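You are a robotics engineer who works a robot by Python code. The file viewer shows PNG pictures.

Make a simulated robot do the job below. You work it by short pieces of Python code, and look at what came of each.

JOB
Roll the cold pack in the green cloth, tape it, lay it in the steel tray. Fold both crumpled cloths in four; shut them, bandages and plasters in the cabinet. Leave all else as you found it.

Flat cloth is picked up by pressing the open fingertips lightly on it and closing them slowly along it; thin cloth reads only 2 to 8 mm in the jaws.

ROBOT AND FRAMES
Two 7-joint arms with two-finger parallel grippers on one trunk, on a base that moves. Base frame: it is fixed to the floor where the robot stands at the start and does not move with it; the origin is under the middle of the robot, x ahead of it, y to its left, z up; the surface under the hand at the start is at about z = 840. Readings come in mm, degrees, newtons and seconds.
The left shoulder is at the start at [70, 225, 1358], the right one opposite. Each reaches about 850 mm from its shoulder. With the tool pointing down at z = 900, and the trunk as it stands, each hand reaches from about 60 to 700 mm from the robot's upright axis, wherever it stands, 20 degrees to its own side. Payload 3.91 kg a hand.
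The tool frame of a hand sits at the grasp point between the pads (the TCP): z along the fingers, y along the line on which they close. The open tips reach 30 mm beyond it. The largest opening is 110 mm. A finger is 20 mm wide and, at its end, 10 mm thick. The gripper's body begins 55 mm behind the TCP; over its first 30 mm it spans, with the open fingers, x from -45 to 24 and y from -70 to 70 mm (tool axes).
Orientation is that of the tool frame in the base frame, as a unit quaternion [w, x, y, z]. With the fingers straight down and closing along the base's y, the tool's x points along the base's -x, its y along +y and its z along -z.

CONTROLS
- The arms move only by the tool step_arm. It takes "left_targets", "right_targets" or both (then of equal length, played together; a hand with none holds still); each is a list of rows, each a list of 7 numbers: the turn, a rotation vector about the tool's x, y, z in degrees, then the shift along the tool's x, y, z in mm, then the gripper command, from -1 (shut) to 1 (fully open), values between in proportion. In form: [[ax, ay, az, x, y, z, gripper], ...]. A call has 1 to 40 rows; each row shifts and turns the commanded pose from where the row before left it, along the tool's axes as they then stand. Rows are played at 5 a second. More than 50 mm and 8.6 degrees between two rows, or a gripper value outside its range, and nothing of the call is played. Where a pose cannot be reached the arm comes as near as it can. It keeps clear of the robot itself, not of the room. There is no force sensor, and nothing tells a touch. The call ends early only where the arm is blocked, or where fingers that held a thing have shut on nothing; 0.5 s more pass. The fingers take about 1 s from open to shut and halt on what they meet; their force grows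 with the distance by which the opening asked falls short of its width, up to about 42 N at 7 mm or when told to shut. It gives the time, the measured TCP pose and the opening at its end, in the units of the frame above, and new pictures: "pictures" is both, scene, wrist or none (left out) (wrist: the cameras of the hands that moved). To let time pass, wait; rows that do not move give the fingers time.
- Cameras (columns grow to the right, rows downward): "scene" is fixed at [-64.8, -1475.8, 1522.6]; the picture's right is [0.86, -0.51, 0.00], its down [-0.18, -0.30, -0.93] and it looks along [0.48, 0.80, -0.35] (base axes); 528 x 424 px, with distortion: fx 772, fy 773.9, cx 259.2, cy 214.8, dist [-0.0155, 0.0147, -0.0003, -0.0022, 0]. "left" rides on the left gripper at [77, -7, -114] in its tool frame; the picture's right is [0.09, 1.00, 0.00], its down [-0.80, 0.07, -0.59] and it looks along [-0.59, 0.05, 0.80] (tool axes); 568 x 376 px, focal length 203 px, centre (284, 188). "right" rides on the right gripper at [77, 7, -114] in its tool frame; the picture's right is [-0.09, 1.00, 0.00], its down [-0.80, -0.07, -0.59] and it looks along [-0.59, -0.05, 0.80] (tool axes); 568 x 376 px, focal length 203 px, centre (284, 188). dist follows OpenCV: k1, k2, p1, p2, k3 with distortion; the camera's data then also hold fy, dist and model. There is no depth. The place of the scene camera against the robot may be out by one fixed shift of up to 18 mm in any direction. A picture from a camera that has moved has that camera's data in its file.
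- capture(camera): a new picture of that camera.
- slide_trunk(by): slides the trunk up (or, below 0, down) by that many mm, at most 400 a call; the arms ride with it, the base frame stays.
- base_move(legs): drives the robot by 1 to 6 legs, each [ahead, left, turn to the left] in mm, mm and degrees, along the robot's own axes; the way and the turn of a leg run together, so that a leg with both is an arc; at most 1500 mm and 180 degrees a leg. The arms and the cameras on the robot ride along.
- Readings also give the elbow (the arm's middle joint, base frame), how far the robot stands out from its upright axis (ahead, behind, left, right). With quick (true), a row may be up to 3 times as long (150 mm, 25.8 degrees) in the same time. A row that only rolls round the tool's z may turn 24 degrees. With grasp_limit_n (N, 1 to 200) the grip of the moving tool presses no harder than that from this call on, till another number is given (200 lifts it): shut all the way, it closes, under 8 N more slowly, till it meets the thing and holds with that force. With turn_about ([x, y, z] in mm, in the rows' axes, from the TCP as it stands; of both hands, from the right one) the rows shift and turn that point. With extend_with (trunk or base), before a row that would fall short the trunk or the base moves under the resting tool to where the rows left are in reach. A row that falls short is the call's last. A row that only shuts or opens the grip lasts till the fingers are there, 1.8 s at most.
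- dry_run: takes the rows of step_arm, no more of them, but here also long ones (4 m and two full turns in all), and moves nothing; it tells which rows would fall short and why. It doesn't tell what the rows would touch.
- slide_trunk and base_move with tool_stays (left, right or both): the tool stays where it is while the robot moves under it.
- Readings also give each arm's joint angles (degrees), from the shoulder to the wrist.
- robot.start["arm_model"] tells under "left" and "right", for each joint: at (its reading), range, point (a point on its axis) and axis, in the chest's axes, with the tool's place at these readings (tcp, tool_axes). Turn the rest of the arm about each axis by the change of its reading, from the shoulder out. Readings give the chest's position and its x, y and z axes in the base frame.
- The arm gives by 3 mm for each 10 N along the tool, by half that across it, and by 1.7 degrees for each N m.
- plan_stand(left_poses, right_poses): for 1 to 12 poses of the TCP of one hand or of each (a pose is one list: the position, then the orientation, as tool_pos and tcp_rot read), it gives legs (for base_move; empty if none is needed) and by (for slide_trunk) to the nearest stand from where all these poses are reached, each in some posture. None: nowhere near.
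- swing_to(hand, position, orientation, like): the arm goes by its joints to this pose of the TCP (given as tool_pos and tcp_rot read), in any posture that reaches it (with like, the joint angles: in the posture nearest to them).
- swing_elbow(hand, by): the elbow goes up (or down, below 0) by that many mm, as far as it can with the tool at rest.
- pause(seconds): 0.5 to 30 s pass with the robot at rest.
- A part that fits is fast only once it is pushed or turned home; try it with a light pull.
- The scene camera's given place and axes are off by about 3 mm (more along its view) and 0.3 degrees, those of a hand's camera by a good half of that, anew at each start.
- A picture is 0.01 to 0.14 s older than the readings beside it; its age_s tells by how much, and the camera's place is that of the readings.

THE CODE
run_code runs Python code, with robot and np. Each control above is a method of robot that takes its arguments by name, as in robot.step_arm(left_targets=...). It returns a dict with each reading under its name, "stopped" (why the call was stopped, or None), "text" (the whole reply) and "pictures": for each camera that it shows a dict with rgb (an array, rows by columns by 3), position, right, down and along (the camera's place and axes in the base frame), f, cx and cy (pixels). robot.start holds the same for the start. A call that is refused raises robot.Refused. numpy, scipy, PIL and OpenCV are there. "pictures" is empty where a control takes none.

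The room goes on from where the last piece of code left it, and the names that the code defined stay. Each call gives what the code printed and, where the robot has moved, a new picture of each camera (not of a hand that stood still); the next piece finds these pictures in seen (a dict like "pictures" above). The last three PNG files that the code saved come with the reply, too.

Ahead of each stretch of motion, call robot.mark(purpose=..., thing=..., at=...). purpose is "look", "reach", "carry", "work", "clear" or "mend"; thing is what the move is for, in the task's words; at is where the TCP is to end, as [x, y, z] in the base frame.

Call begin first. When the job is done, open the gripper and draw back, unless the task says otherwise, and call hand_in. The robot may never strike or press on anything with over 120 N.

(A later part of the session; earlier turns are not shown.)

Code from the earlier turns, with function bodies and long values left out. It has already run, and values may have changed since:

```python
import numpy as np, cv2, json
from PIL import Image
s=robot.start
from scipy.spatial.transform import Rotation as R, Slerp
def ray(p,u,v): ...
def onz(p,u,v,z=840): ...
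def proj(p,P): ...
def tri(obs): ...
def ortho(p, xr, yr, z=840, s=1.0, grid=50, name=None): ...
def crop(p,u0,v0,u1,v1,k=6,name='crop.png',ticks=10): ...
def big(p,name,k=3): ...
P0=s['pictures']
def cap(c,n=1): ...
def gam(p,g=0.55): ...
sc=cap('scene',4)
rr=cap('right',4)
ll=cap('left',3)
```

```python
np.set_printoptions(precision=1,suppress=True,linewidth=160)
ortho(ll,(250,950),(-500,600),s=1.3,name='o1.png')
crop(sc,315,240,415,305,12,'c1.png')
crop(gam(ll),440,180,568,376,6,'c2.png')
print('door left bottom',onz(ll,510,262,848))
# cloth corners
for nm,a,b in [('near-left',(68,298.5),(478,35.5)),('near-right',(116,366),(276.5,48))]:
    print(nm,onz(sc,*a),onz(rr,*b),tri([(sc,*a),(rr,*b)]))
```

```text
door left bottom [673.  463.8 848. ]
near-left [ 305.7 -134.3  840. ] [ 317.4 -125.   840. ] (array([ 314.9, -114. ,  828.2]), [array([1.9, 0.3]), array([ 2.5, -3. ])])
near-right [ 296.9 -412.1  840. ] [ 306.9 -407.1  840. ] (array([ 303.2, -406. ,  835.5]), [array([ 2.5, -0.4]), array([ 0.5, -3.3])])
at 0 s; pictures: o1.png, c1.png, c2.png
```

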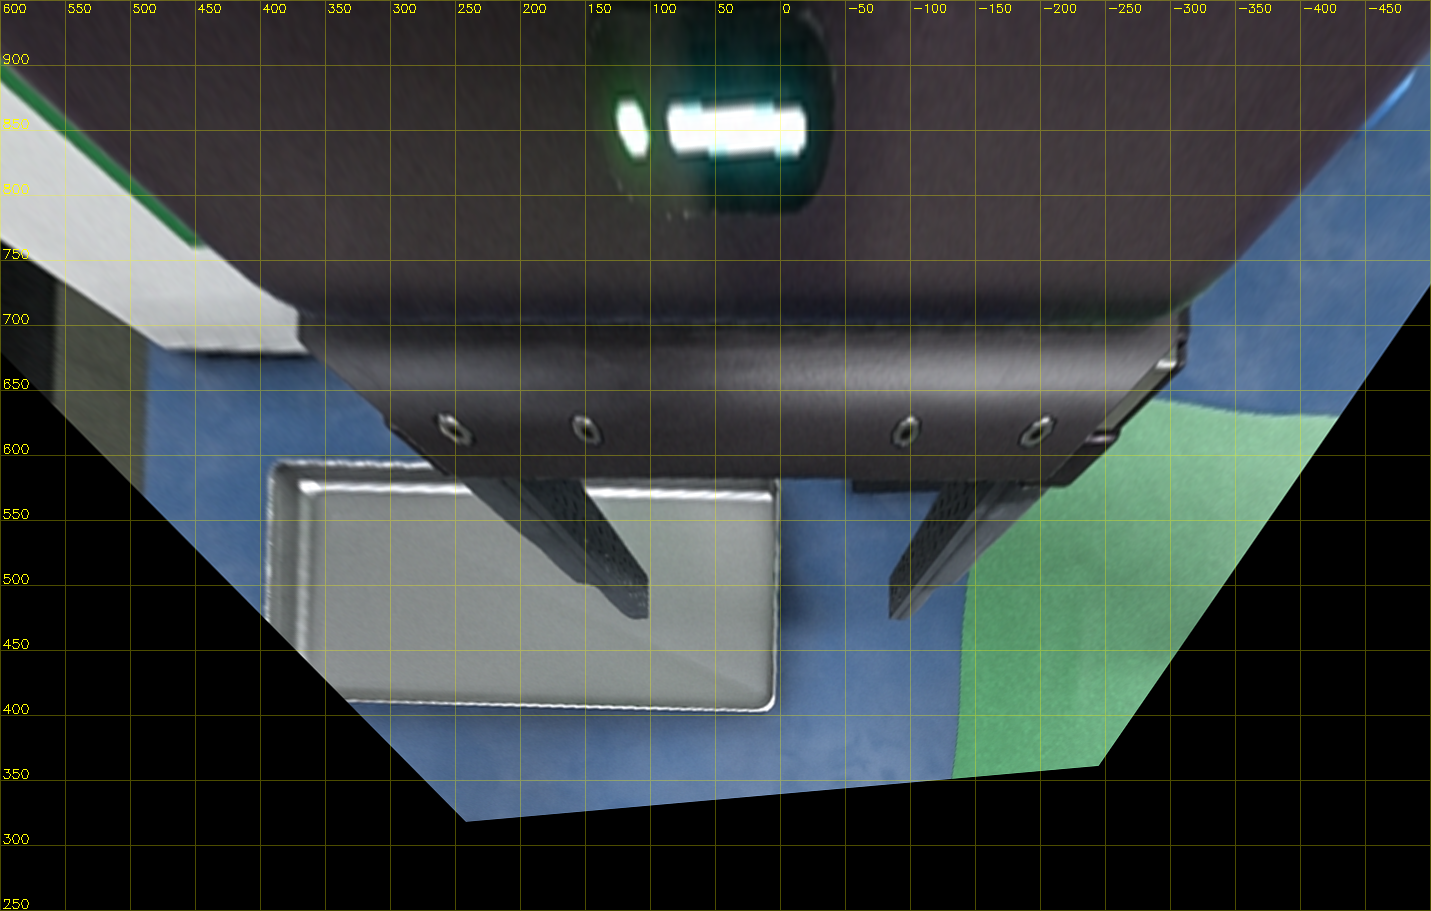

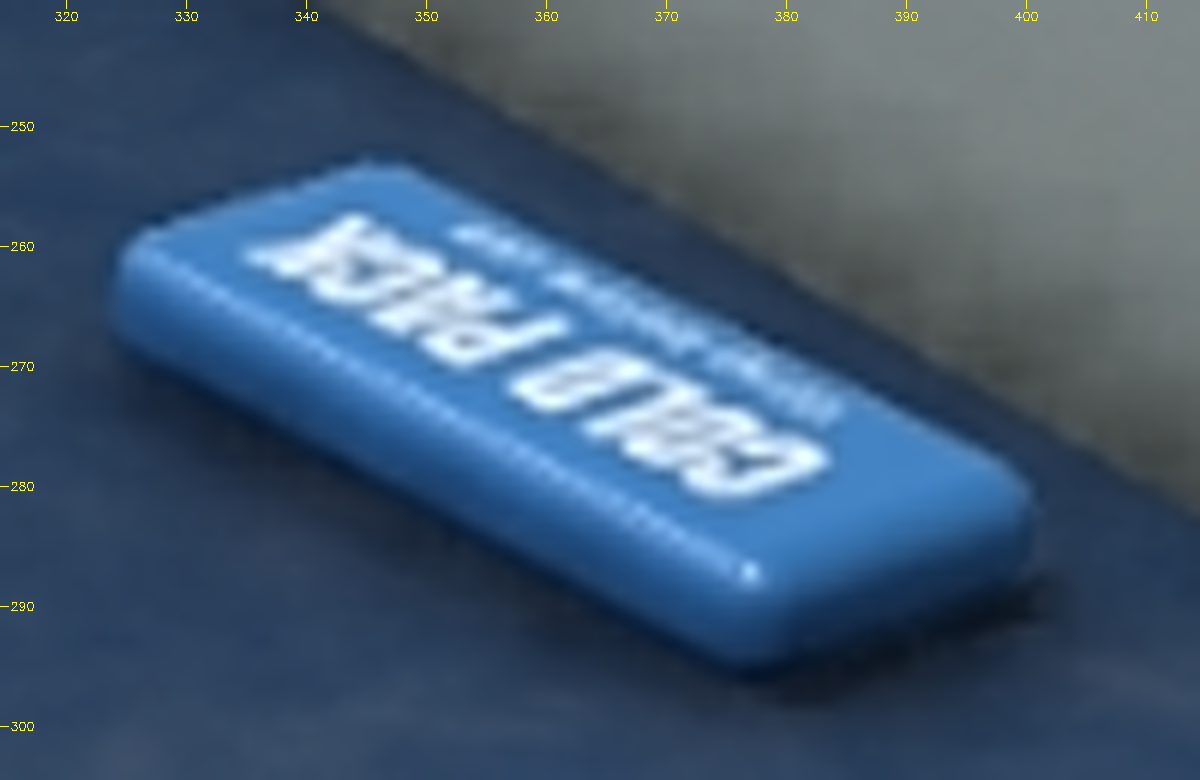

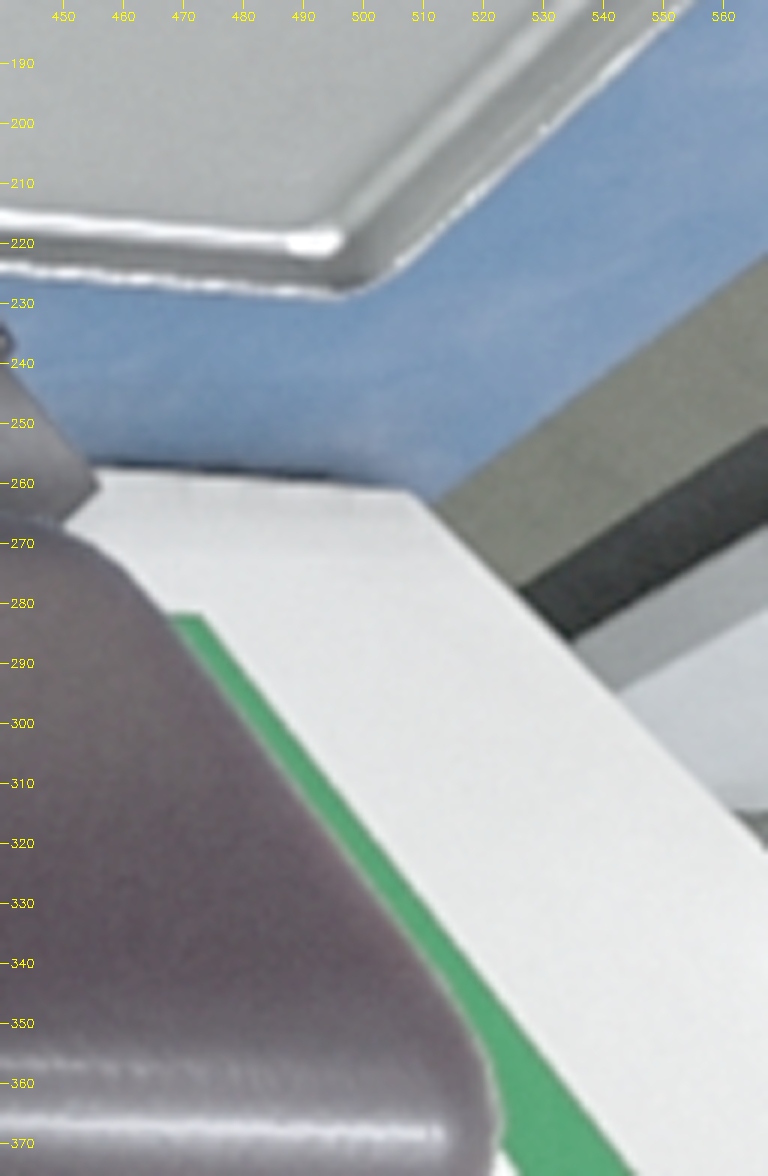

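```python
def tipbox(pos,Rm,w):
    out=[]
    for sgn in(-1,1):
        out.append([np.array(pos)+Rm.apply([a,sgn*(w/2+b),30]) for a,b in((-10,0),(10,0),(10,10),(-10,10))])
    return np.array(out)
def Rq(q): return R.from_quat([q[1],q[2],q[3],q[0]])
def qR(r):
    q=r.as_quat(); return [float(q[3]),float(q[0]),float(q[1]),float(q[2])]
def overlay(p,polys,box,k,name,g=0.7):
    u0,v0,u1,v1=box
    im=cv2.resize(gam(p,g)['rgb'][v0:v1,u0:u1],None,fx=k,fy=k,interpolation=cv2.INTER_CUBIC)
    for poly in polys:
        uv=(proj(p,np.array(poly))-[u0,v0]+0.5)*k
        cv2.polylines(im,[uv.round().astype(np.int32)],True,(255,0,0),1)
    Image.fromarray(im).save(name)
polys=list(tipbox(s['right_tool_pos'],Rq(s['right_tcp_rot']),110))+list(tipbox(s['left_tool_pos'],Rq(s['left_tcp_rot']),110))
overlay(sc,polys,(70,190,190,275),12,'c1.png')
overlay(rr,polys[:2],(170,120,400,220),6,'c2.png')
overlay(ll,polys[2:],(170,120,400,220),6,'c3.png')
```

```text
at 0 s; pictures: c1.png, c2.png, c3.png
```

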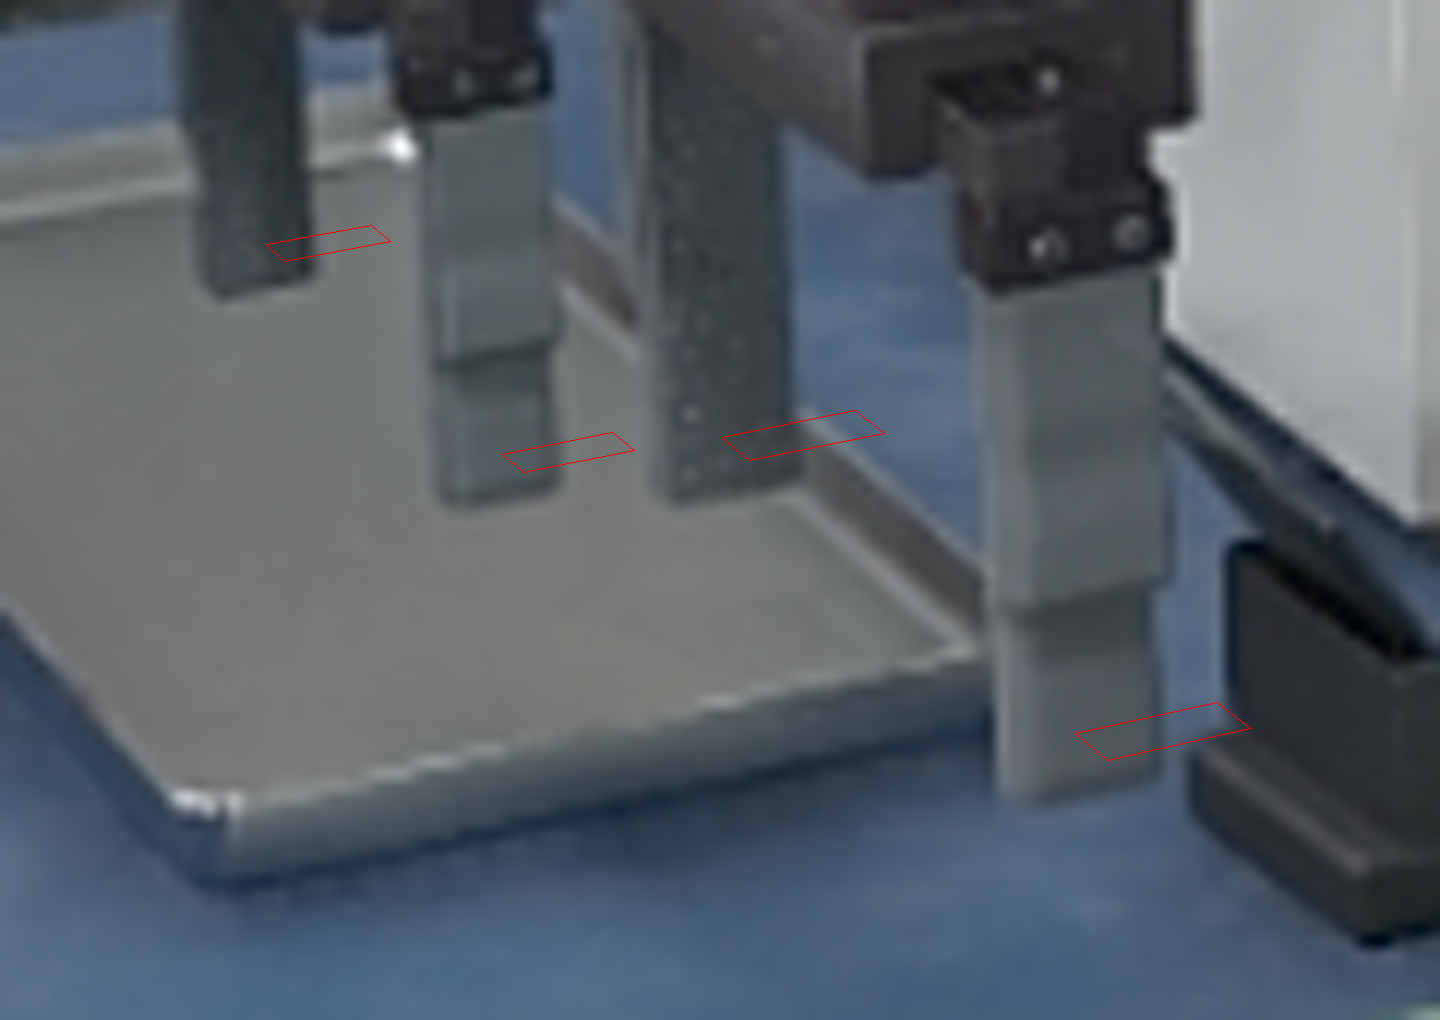

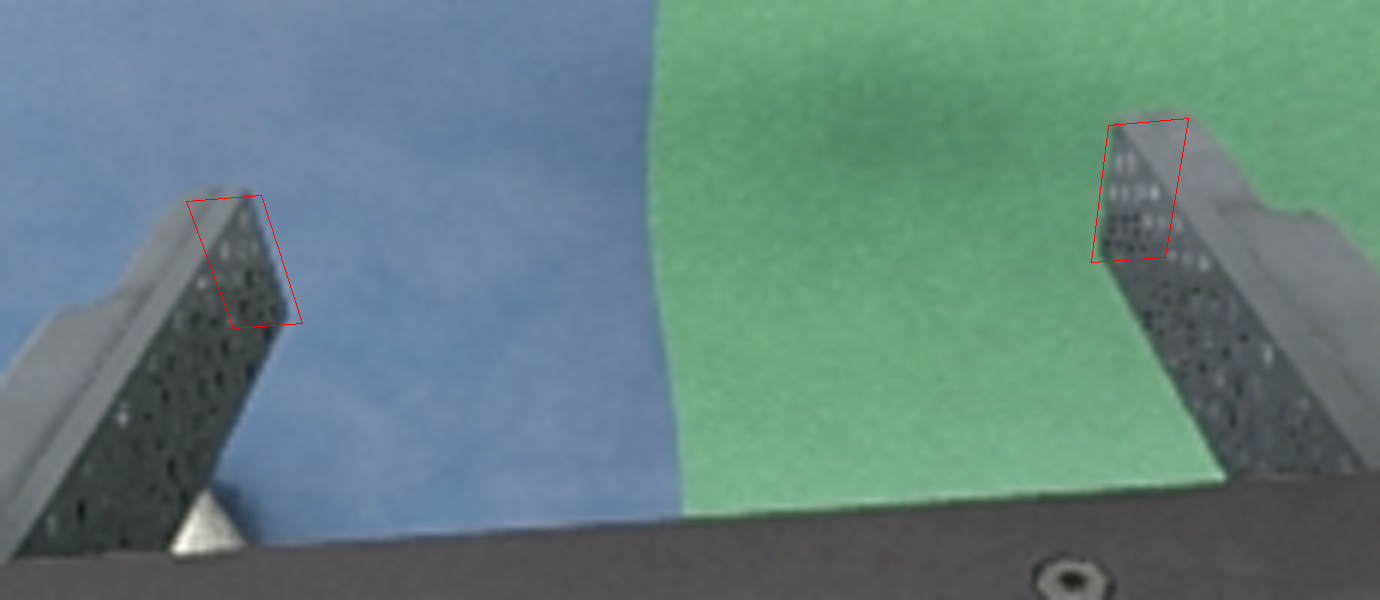

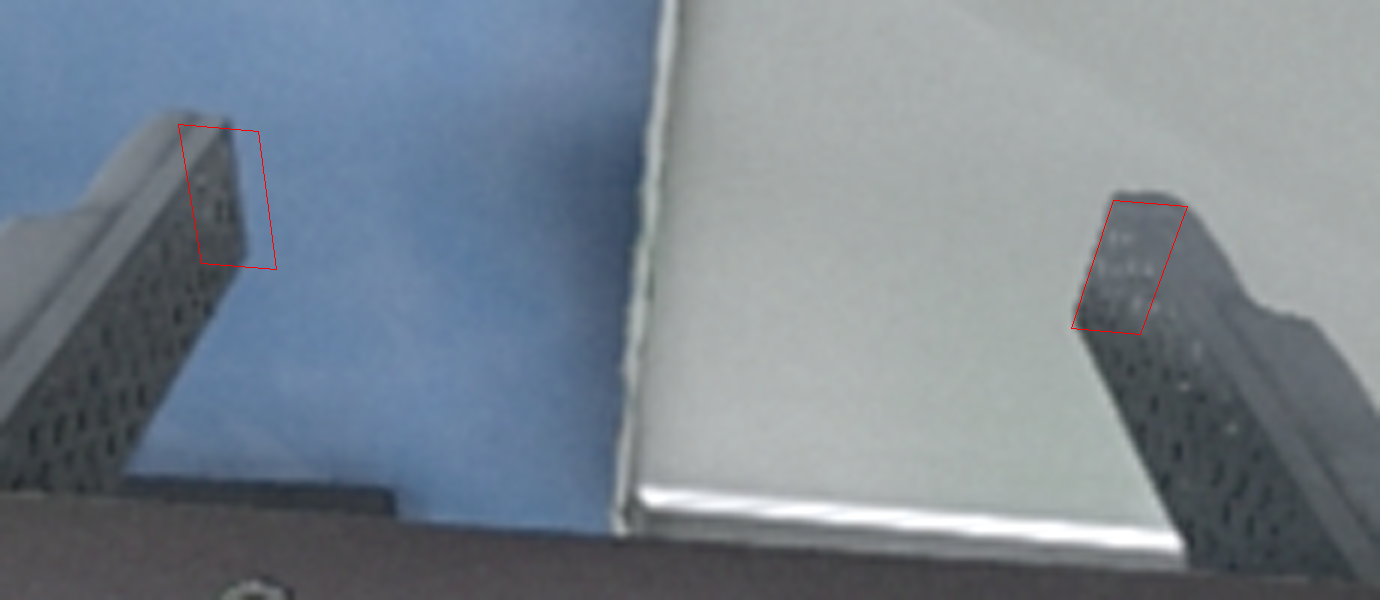

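```python
from scipy.optimize import least_squares
cal_pts=[];cal_uv=[]
for poly,d in zip(polys,[(-7.1,3.8),(-6.5,3.8),(-6.0,3.0),(-6.0,3.1)]):
    c=poly.mean(0); cal_pts.append(c); cal_uv.append(proj(sc,c)+d)
cal_pts+= [onz(rr,478,35.5,841),onz(rr,276.5,48,841)]; cal_uv+=[(68,298.5),(116,366)]
SC0={k:v for k,v in sc.items() if k!='rgb'}
def adj(p,x):
    q=dict(p); r=R.from_rotvec(np.radians(x[3:6])); q['position']=SC0['position']+x[:3]
    for k in('right','down','along'): q[k]=r.apply(SC0[k])
    return q
def res(x):
    q=adj(sc,x); return np.r_[(proj(q,np.array(cal_pts))-np.array(cal_uv)).ravel()/0.7, x[:3]/10, x[3:]/0.25]
fit=least_squares(res,np.zeros(6)); SCX=fit.x; print(SCX*[1,1,1,10,10,10], fit.fun)
def S(n=2): return adj(cap('scene',n),SCX)
sc=adj(sc,SCX)
def rbox(c,l,w,h,a,z0=840):
    r=R.from_euler('z',a,degrees=True); out=[]
    for z in(z0,z0+h):
        out.append([np.array([c[0],c[1],z])+r.apply([i*w/2,j*l/2,0]) for i,j in((-1,-1),(1,-1),(1,1),(-1,1))])
    return out
ortho(sc,(780,950),(-500,-200),z=862,s=4,grid=20,name='o1.png')
ortho(sc,(780,950),(-500,-200),z=842,s=4,grid=20,name='o2.png')
ortho(sc,(250,700),(-500,-50),z=841,s=2,grid=50,name='o3.png')
```

```text
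[ 5.3 -4.9  7.1  1.   2.6 -3. ] [ 0.8 -0.   0.3 -0.1  0.7  0.2  0.8  0.1 -1.1 -0.1 -1.2 -0.1  0.5 -0.5  0.7  0.4  1.1 -1.2]
at 0 s; pictures: o1.png, o2.png, o3.png
```

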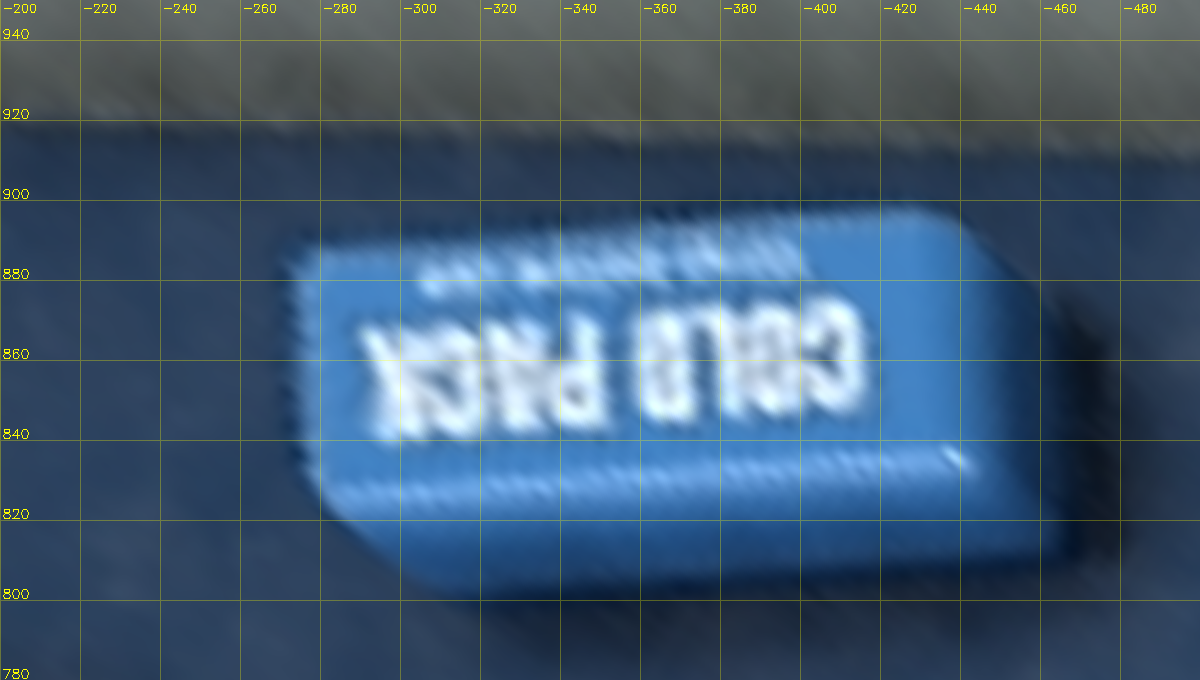

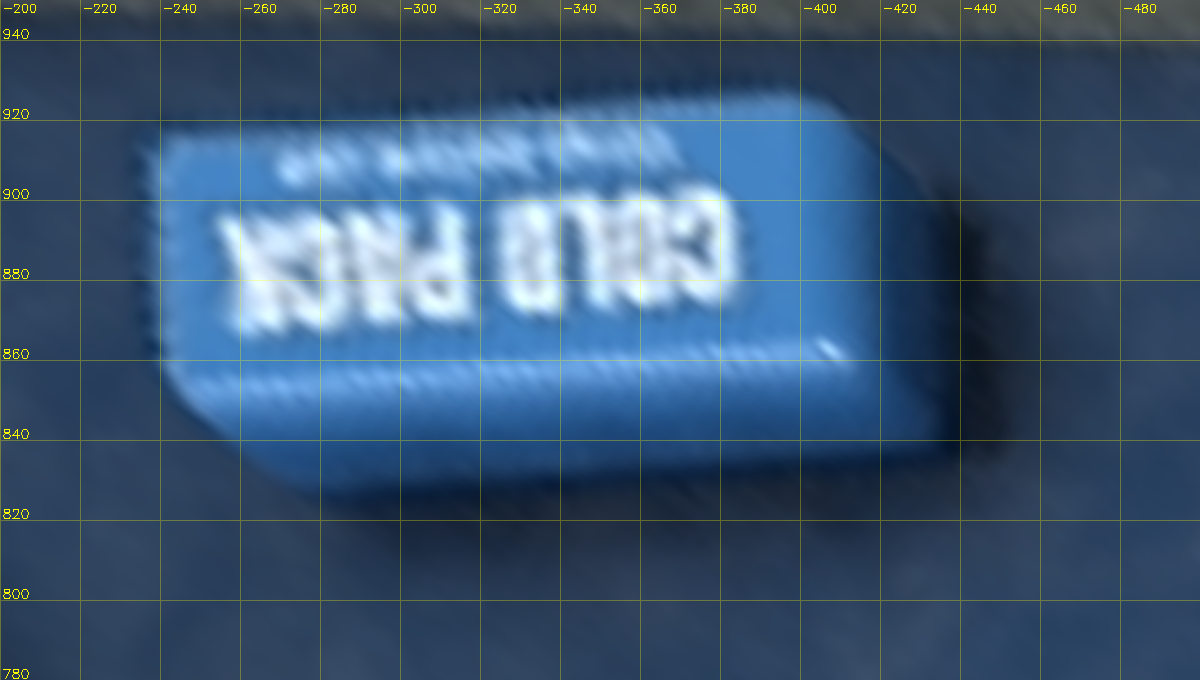

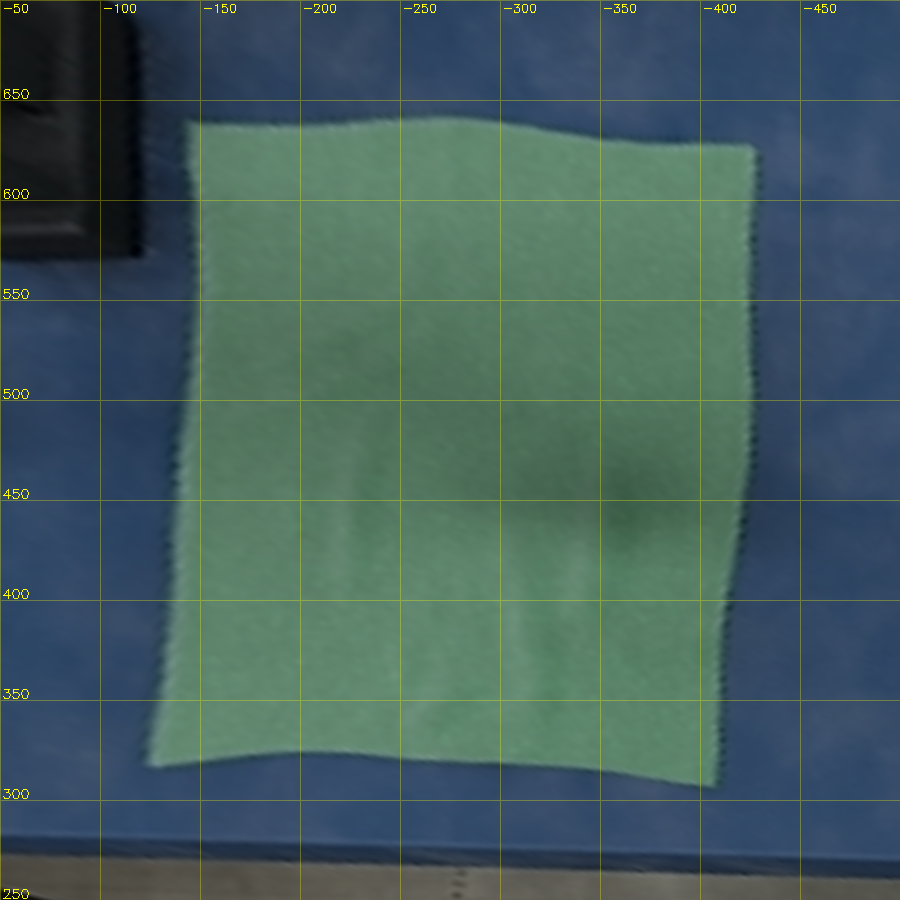

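```python
def tbox(pos,Rm,xr,yr,zr):
    pos=np.array(pos); out=[]
    for z in zr: out.append([pos+Rm.apply([x,y,z]) for x,y in((xr[0],yr[0]),(xr[1],yr[0]),(xr[1],yr[1]),(xr[0],yr[1]))])
    return out
rp,rR=s['right_tool_pos'],Rq(s['right_tcp_rot'])
overlay(sc,tbox(rp,rR,(-22,22),(-70,70),(-55,-70))+tbox(rp,rR,(-24,24),(-75,75),(-72,-97)),(60,90,190,230),8,'c1.png',g=0.5)
overlay(rr,tbox(rp,rR,(-22,22),(-70,70),(-55,-70))+tbox(rp,rR,(-24,24),(-75,75),(-72,-97)),(0,100,568,376),3,'c2.png',g=0.6)
crop(gam(sc),250,70,350,250,6,'c3.png')
for uv in [(291.5,215),(292.5,98),(190,111.5),(215,71),(192.5,233.5)]:
    print(uv,onz(sc,*uv,840),onz(sc,*uv,1130))
```

```text
(291.5, 215) [943.3  26.7 840. ] [ 521.6 -607.1 1130. ]
(292.5, 98) [1697.8 1162.4  840. ] [ 958.9   51.  1130. ]
(190, 111.5) [1228.3 1171.7  840. ] [ 686.8   56.4 1130. ]
(215, 71) [1716.3 1879.6  840. ] [ 969.6  466.7 1130. ]
(192.5, 233.5) [677.3  48.  840. ] [ 367.5 -594.8 1130. ]
at 0 s; pictures: c1.png, c2.png, c3.png
```

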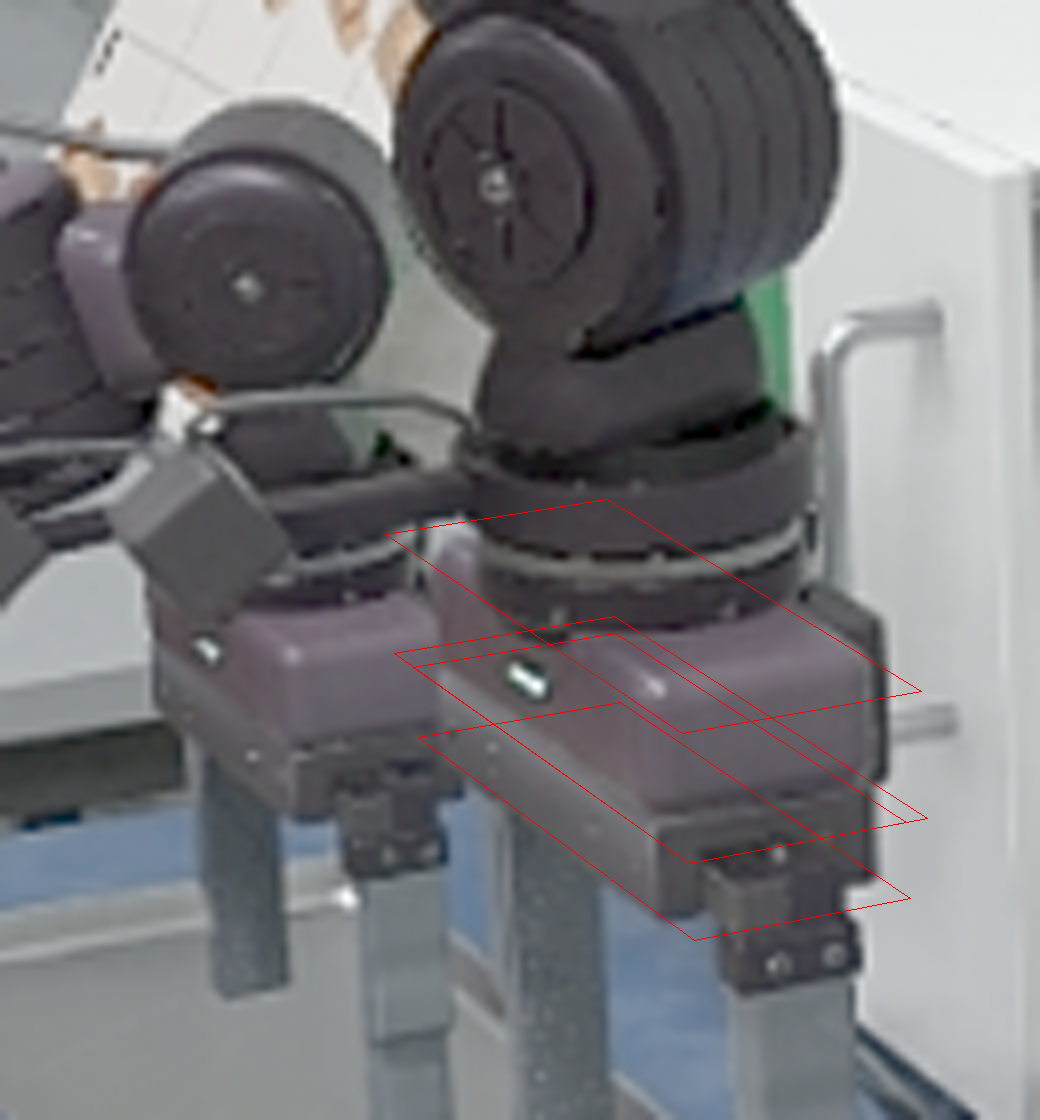

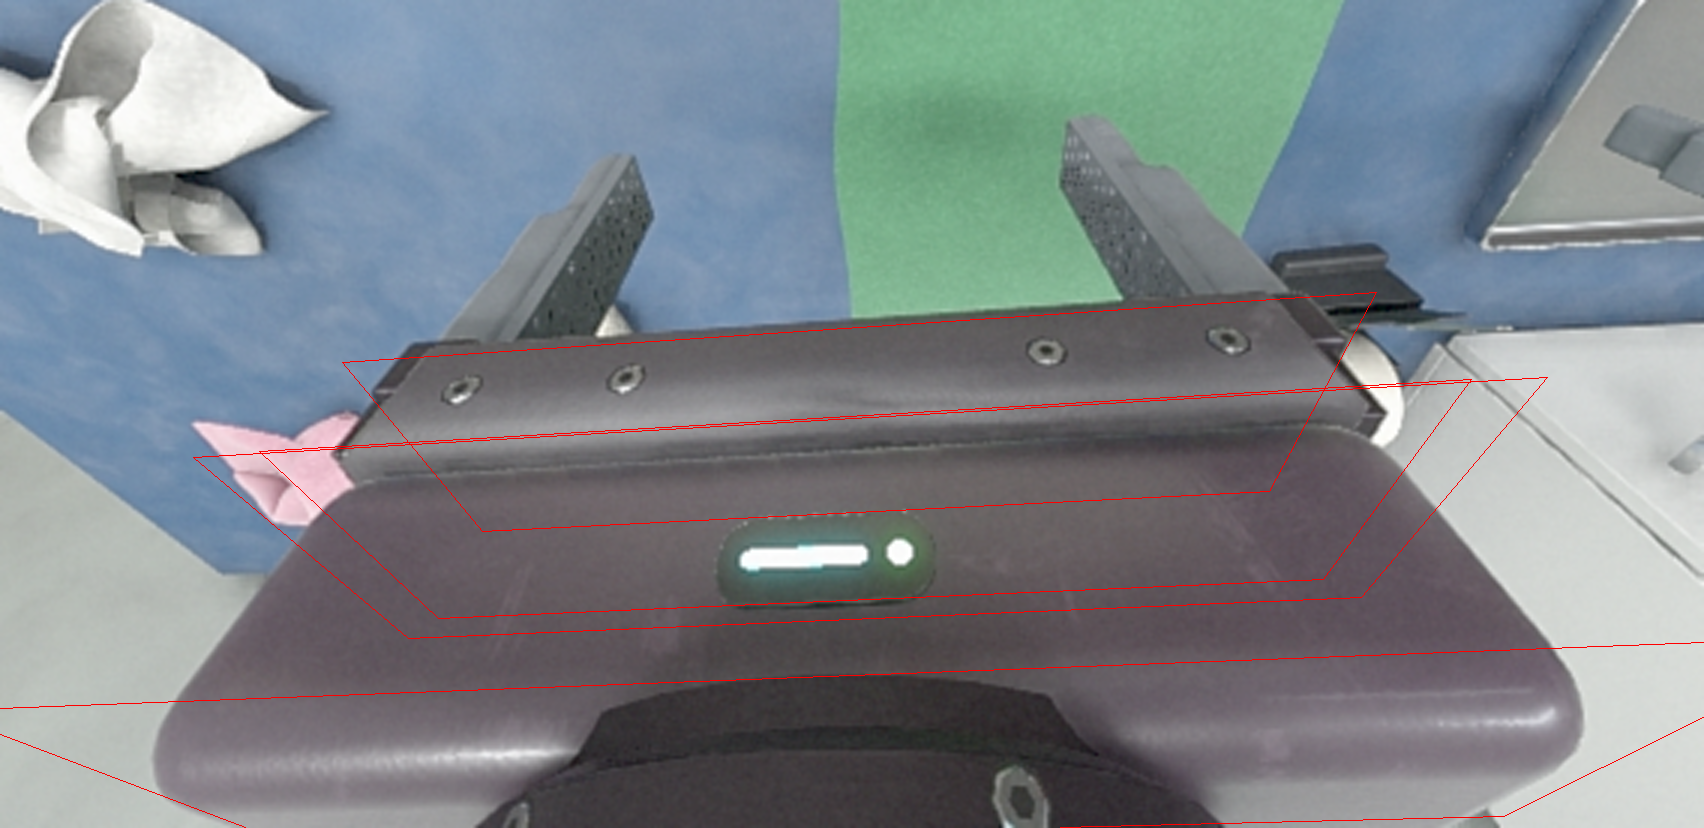

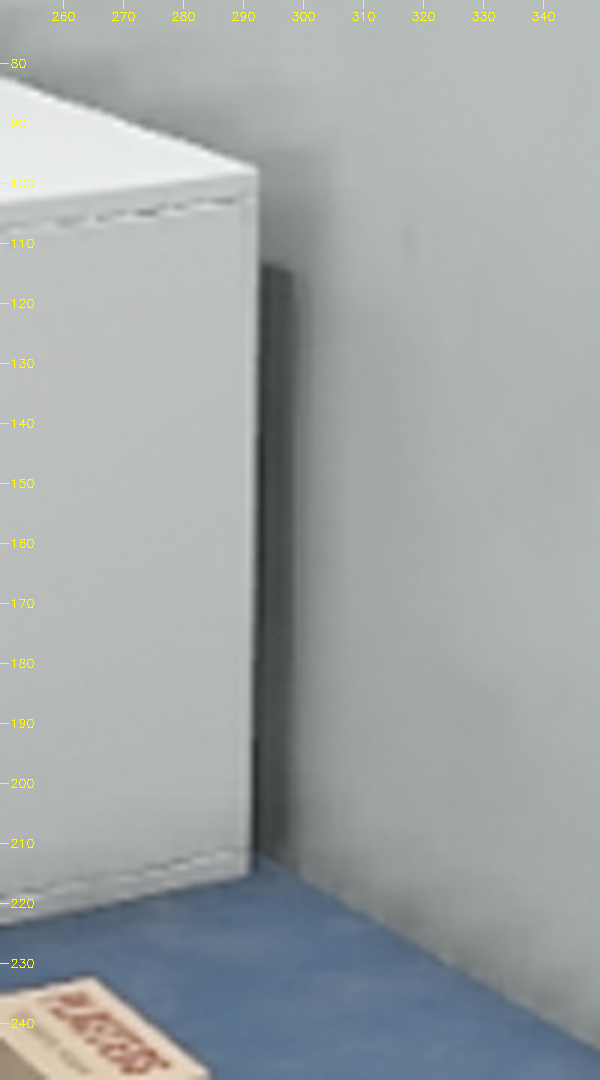

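```python
from scipy.interpolate import PchipInterpolator, CubicHermiteSpline
ST=dict(s); GR={'left':1.0,'right':1.0}; CMD={}
def upd(r):
    for k,v in r.items():
        if k not in('pictures','text'): ST[k]=v
    return r
def pose(h): return np.array(ST[h+'_tool_pos'],float),Rq(ST[h+'_tcp_rot'])
D0=Rq([0,0,1,0])
def ori(yaw=0,pitch=0,roll=0):
    # fingers down, closing along y; yaw about base z, then lean: pitch>0 points fingers toward +x, roll>0 toward +y (base axes)
    return R.from_euler('x',roll,degrees=True)*R.from_euler('y',-pitch,degrees=True)*R.from_euler('z',yaw,degrees=True)*D0
def lean(Rm,dirxy,ang):
    d=np.array([dirxy[0],dirxy[1],0.]); d/=np.linalg.norm(d)
    return R.from_rotvec(np.cross([0,0,-1.],d)*np.radians(ang))*Rm
def gw(w): return float(np.clip(w/55-1,-1,1))
def tip(P,Rm): return np.array(P,float)-Rm.apply([0,0,30])
def plan(L=None,Rr=None,v=38,w=7.5,usecmd=False,start=None):
    # keys: (pos,rot,width[,speed]) ; None keeps the value before
    K={}
    for h,ks in(('left',L),('right',Rr)):
        if ks is None: continue
        p,r=(start[h] if start and h in start else CMD[h] if usecmd else pose(h)); g=GR[h]; out=[(p,r,g,v)]
        for k in ks:
            k=list(k)+[None]*(4-len(k))
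            p=p if k[0] is None else np.array(k[0],float); r=r if k[1] is None else k[1]; g=g if k[2] is None else gw(k[2])
            out.append((p,r,g,k[3] or v))
        K[h]=out
    n=len(next(iter(K.values())))
    dur=[]
    for i in range(1,n):
        d=1.0
        for o in K.values():
            d=max(d,np.linalg.norm(o[i][0]-o[i-1][0])/o[i][3],np.degrees((o[i-1][1].inv()*o[i][1]).magnitude())/w,abs(o[i][2]-o[i-1][2])/0.45)
        dur.append(d)
    dur=np.array(dur); dur[0]+=0.5; dur[-1]+=0.7
    for it in range(30):
        T=np.r_[0,np.cumsum(dur)]; N=int(np.ceil(T[-1])); ts=np.linspace(0,T[-1],N+1); rows={};ok=True;paths={}
        for h,o in K.items():
            def sp(Y):
                pc=PchipInterpolator(T,Y); dY=pc.derivative()(T); dY[0]*=0.4; dY[-1]*=0.2
                return CubicHermiteSpline(T,Y,dY)(ts)
            P=sp(np.array([k[0] for k in o]))
            ca=np.r_[0,np.cumsum([(o[i-1][1].inv()*o[i][1]).magnitude()+1e-6 for i in range(1,n)])]
            Rs=Slerp(ca,R.concatenate([k[1] for k in o]))(np.clip(sp(ca),0,ca[-1]))
            G=np.interp(ts,T,[k[2] for k in o])
            rw=[]
            for i in range(N):
                rv=np.degrees((Rs[i].inv()*Rs[i+1]).as_rotvec()); sh=Rs[i].inv().apply(P[i+1]-P[i])
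                if np.linalg.norm(rv)>8.5 or np.linalg.norm(sh)>49.5:
                    ok=False; j=min(np.searchsorted(T,(ts[i]+ts[i+1])/2)-1,n-2); dur[j]*=1.03
                rw.append([*map(float,rv),*map(float,sh),float(np.clip(G[i+1],-1,1))])
            rows[h]=rw; paths[h]=(P,Rs)
        if ok: break
    return rows,{h:o[-1] for h,o in K.items()}
def show():
    for h in('left','right'):
        p,r=pose(h); print(h,p,'z',np.round(r.apply([0,0,1]),2).tolist(),'y',np.round(r.apply([0,1,0]),2).tolist(),'w',ST[h+'_grip_width'],'q',np.round(ST[h+'_joint angles']).tolist(),'el',ST[h+'_elbow'])
    print('base',ST['robot x, y, heading'],'chest',ST['chest position'],'t',ST['clock'])
def dry(L=None,Rr=None,**kw):
    rows,_=plan(L,Rr,**kw); N=len(next(iter(rows.values())))
    r=robot.dry_run(**{h+'_targets':rw[:40] for h,rw in rows.items()}); print(N,'rows:',r['text']); return r
def go(L=None,Rr=None,v=38,w=7.5,usecmd=False,quiet=False,**kw):
    rows,ends=plan(L,Rr,v,w,usecmd); N=len(next(iter(rows.values())))
    for i in range(0,N,40):
        r=upd(robot.step_arm(**{h+'_targets':rw[i:i+40] for h,rw in rows.items()},**kw))
        if r['stopped']: print('STOPPED',r['stopped']); print(r['text'][:600]); break
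    for h,e in ends.items():
        GR[h]=e[2]; CMD[h]=(e[0],e[1]); p,q=pose(h)
        if not quiet: print(h,N,'rows; at',p,'err',p-e[0],'ang',round(np.degrees((q.inv()*e[1]).magnitude()),1),'w',ST[h+'_grip_width'])
    return r
def grip(left=None,right=None,n=1,**kw):
    a={}
    for h,wd in(('left',left),('right',right)):
        if wd is not None:
            a[h+'_targets']=[[0,0,0,0,0,0,float(g)] for g in np.linspace(GR[h],gw(wd),n+1)[1:]]; GR[h]=gw(wd)
    r=upd(robot.step_arm(**a,**kw)); print('grip',ST['left_grip_width'],ST['right_grip_width'],r['stopped']); return r
def base(legs,**kw):
    r=upd(robot.base_move(legs=legs,**kw)); print(r['stopped']); show(); return r
def trunk(by,**kw):
    r=upd(robot.slide_trunk(by=by,**kw)); print(r['stopped']); show(); return r
def mark(p,t,at): robot.mark(purpose=p,thing=t,at=[float(x) for x in at])
def ps(p,r): return [*map(float,p),*qR(r)]
for yaw in(93.5,-86.5):
  for pit in (0,8):
    print(yaw,pit,robot.plan_stand(right_poses=[ps([860,-356,874],ori(yaw,pit)),ps([860,-356,950],ori(yaw,pit))])['text'])
dry(Rr=[([500,-400,1080],ori(93.5),100)])
dry(Rr=[([500,-400,1080],ori(-86.5),100)])
```

```text
93.5 0 legs: [[300.0, -75.0, 0.0]]
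by: -100.0
93.5 8 legs: [[300.0, 0.0, 0.0]]
by: -100.0
-86.5 0 legs: [[300.0, -150.0, 0.0]]
by: -100.0
-86.5 8 legs: [[300.0, 0.0, 0.0]]
by: -100.0
16 rows: every row is in reach
15 rows: right hand would fall short: row 10, 11, 12, 13, 14 (row 10: joint 1, 7 at its end (1 is at the shoulder); short by 10.0 mm and 7.0 degrees; another posture of the arm reaches the last pose; with extend_with the robot looks for a place from which the rows are in reach)
at 0 s; pictures: scene
```

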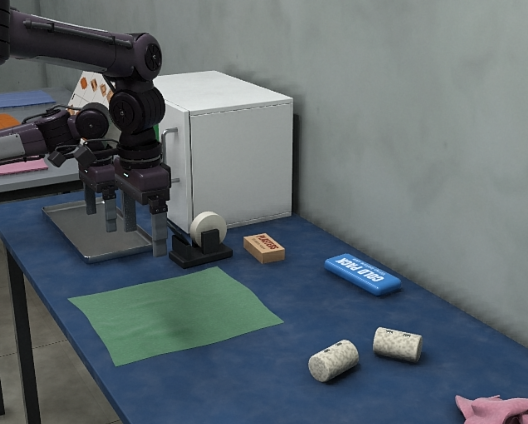

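```python
AM=s['arm_model']
def fk(h,q,full=False):
    m=AM[h]; Rm=np.eye(3); t=np.zeros(3); pts=[]
    for i in range(7):
        a=np.array(m['axis'][i]); a=a/np.linalg.norm(a); p=np.array(m['point'][i])
        pts.append(Rm@p+t)
        Ri=cv2.Rodrigues(a*np.radians(q[i]-m['at'][i]))[0]
        t=Rm@(p-Ri@p)+t; Rm=Rm@Ri
    P=Rm@np.array(m['tcp'])+t; A=Rm@np.array(m['tool_axes']).T
    return (P,A,np.array(pts)) if full else (P,A)
def chest(bx=None,by=None,hd=None,z=None):
    if bx is None: return np.array(ST['chest position'],float),np.array(ST['chest axes'],float).T
    Rz=R.from_euler('z',hd,degrees=True).as_matrix(); return np.array([bx,by,z])+Rz@[4.5,-5,0],Rz
def ik(h,P,Rm,ch=None,q0=None,tries=6,margin=3):
    c,A=ch or chest(); Pl=A.T@(np.array(P,float)-c); Rl=A.T@Rm.as_matrix()
    lo,hi=np.array(AM[h]['range']).T; lo=lo+margin; hi=hi-margin
    q0=np.array(ST[h+'_joint angles'] if q0 is None else q0,float); best=None; rng=np.random.default_rng(0)
    for k in range(tries):
        qi=np.clip(q0 if k==0 else rng.uniform(lo,hi)*0.7+0.3*(lo+hi)/2,lo+.01,hi-.01)
        def f(q):
            p,a=fk(h,q); return np.r_[p-Pl,R.from_matrix(a@Rl.T).as_rotvec()*200,(q-qi)*0.003]
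        o=least_squares(f,qi,bounds=(lo,hi),max_nfev=60); e=np.linalg.norm(o.fun[:6])
        if best is None or e<best[0]-0.5: best=(e,o.x)
        if e<1: break
    el=c+A@fk(h,best[1],True)[2][3]
    return round(best[0],1),best[1],el
for bx,by,hd,z in [(100,-200,0,1200),(130,-150,0,1200),(150,-150,0,1200),(180,-150,0,1200),(100,-200,20,1200),(100,-200,30,1200),(120,-200,20,1250),(80,-250,40,1250)]:
    print((bx,by,hd,z),[ (ik('right',[860,-356,874],ori(93.5,p),chest(bx,by,hd,z),tries=3)) for p in (0,8)])
```

```text
(100, -200, 0, 1200) [(np.float64(53.7), array([  86.9,   -4.7, -144. ,   15.1,  -49.6,   45.5,   41.3]), array([ 467.4, -391.2, 1169.4])), (np.float64(33.3), array([  86. ,   -5.3, -144. ,   13.9,  -47.6,   42.2,   42.3]), array([ 466.4, -387.7, 1164.7]))]
(130, -150, 0, 1200) [(np.float64(33.1), array([  87.6,   -0.9, -144. ,   16.5,  -54.9,   47.2,   34.5]), array([ 499.4, -360.9, 1173. ])), (np.float64(11.7), array([  86.7,   -1.5, -144. ,   15.2,  -52.5,   44.5,   35.9]), array([ 498.8, -357.9, 1168.5]))]
(150, -150, 0, 1200) [(np.float64(21.1), array([  88.1,   -1. , -144. ,   17.6,  -58.1,   48. ,   32.9]), array([ 519.6, -360.3, 1175.6])), (np.float64(0.0), array([  89.5,    0.2, -144. ,   21.7,  -53.4,   43.8,   37.4]), array([ 520.5, -366.6, 1182.9]))]
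(180, -150, 0, 1200) [(np.float64(3.4), array([  88.8,   -1.2, -144. ,   19.3,  -63. ,   49.1,   30.4]), array([ 549.9, -359.5, 1179.1])), (np.float64(0.0), array([  99.8,    9.5, -142.6,   48.1,  -47.1,   33.6,   47.7]), array([ 546.6, -414.9, 1236.9]))]
(100, -200, 20, 1200) [(np.float64(7.2), array([  87.7,   17. , -144. ,   17. ,  -62.3,   49.8,   31.4]), array([ 542.2, -362.3, 1174. ])), (np.float64(0.0), array([  98.5,   26.8, -144. ,   43.2,  -49.5,   34.5,   45.8]), array([ 542.6, -413.7, 1226.4]))]
(100, -200, 30, 1200) [(np.float64(0.0), array([  96.2,   39. , -137.7,   38.1,  -63.7,   36.6,   32.3]), array([ 573.2, -395. , 1213.6])), (np.float64(0.0), array([ 102.7,   48.2, -136.2,   55.7,  -56.5,   21.8,   39.8]), array([ 562.2, -442.9, 1234.2]))]
(120, -200, 20, 1250) [(np.float64(0.0), array([  85.8,   19.3, -144. ,   24.2,  -55. ,   46.3,   38.7]), array([ 562.1, -374.7, 1214.5])), (np.float64(0.0), array([  93. ,   30.2, -136.6,   46.4,  -49.6,   25.8,   44.4]), array([ 562. , -429.1, 1251.6]))]
(80, -250, 40, 1250) [(np.float64(0.0), array([  82.9,   45.1, -119.8,   26.5,  -68.1,   28.2,   24.7]), array([ 578.3, -390.3, 1214.5])), (np.float64(0.0), array([  95.7,   55.7, -134.3,   53.2,  -52.3,   19.7,   42.3]), array([ 573.1, -445.7, 1255.9]))]
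at 0 s; pictures: none, as the robot has not moved
```

```python
mark('reach','cold pack',[500,-330,1110])
r=go(L=[([520,-60,1020],ori(0),None)],Rr=[([500,-330,1110],ori(93.5),100)])
show()
l1=cap('left',3); r1=cap('right',3); s1=S(3)
big(gam(l1,.7),'c1.png'); big(gam(r1,.7),'c2.png')
```

```text
left 16 rows; at [460.9  -7.1 976.7] err [-59.1  52.9 -43.3] ang 0.2 w 109.9
right 16 rows; at [ 407.  -381.9 1088.7] err [-93.  -51.9 -21.3] ang 67.5 w 107.1
left [460.9  -7.1 976.7] z [-0.0, 0.0, -1.0] y [0.0, 1.0, 0.0] w 109.9 q [14.0, -7.0, -31.0, 92.0, 4.0, -108.0, 28.0] el [161.0, 176.0, 1075.0]
right [ 407.  -381.9 1088.7] z [-0.0, -0.0, -1.0] y [-0.44, 0.9, 0.0] w 107.1 q [-32.0, 117.0, 17.0, 114.0, -65.0, 14.0, 103.0] el [161.0, -490.0, 1467.0]
base [-0.5, 3.2, 0.3] chest [4.4, -2.6, 1357.0] t 2.5
at 2 s; pictures: scene, right, left, c1.png, c2.png
```

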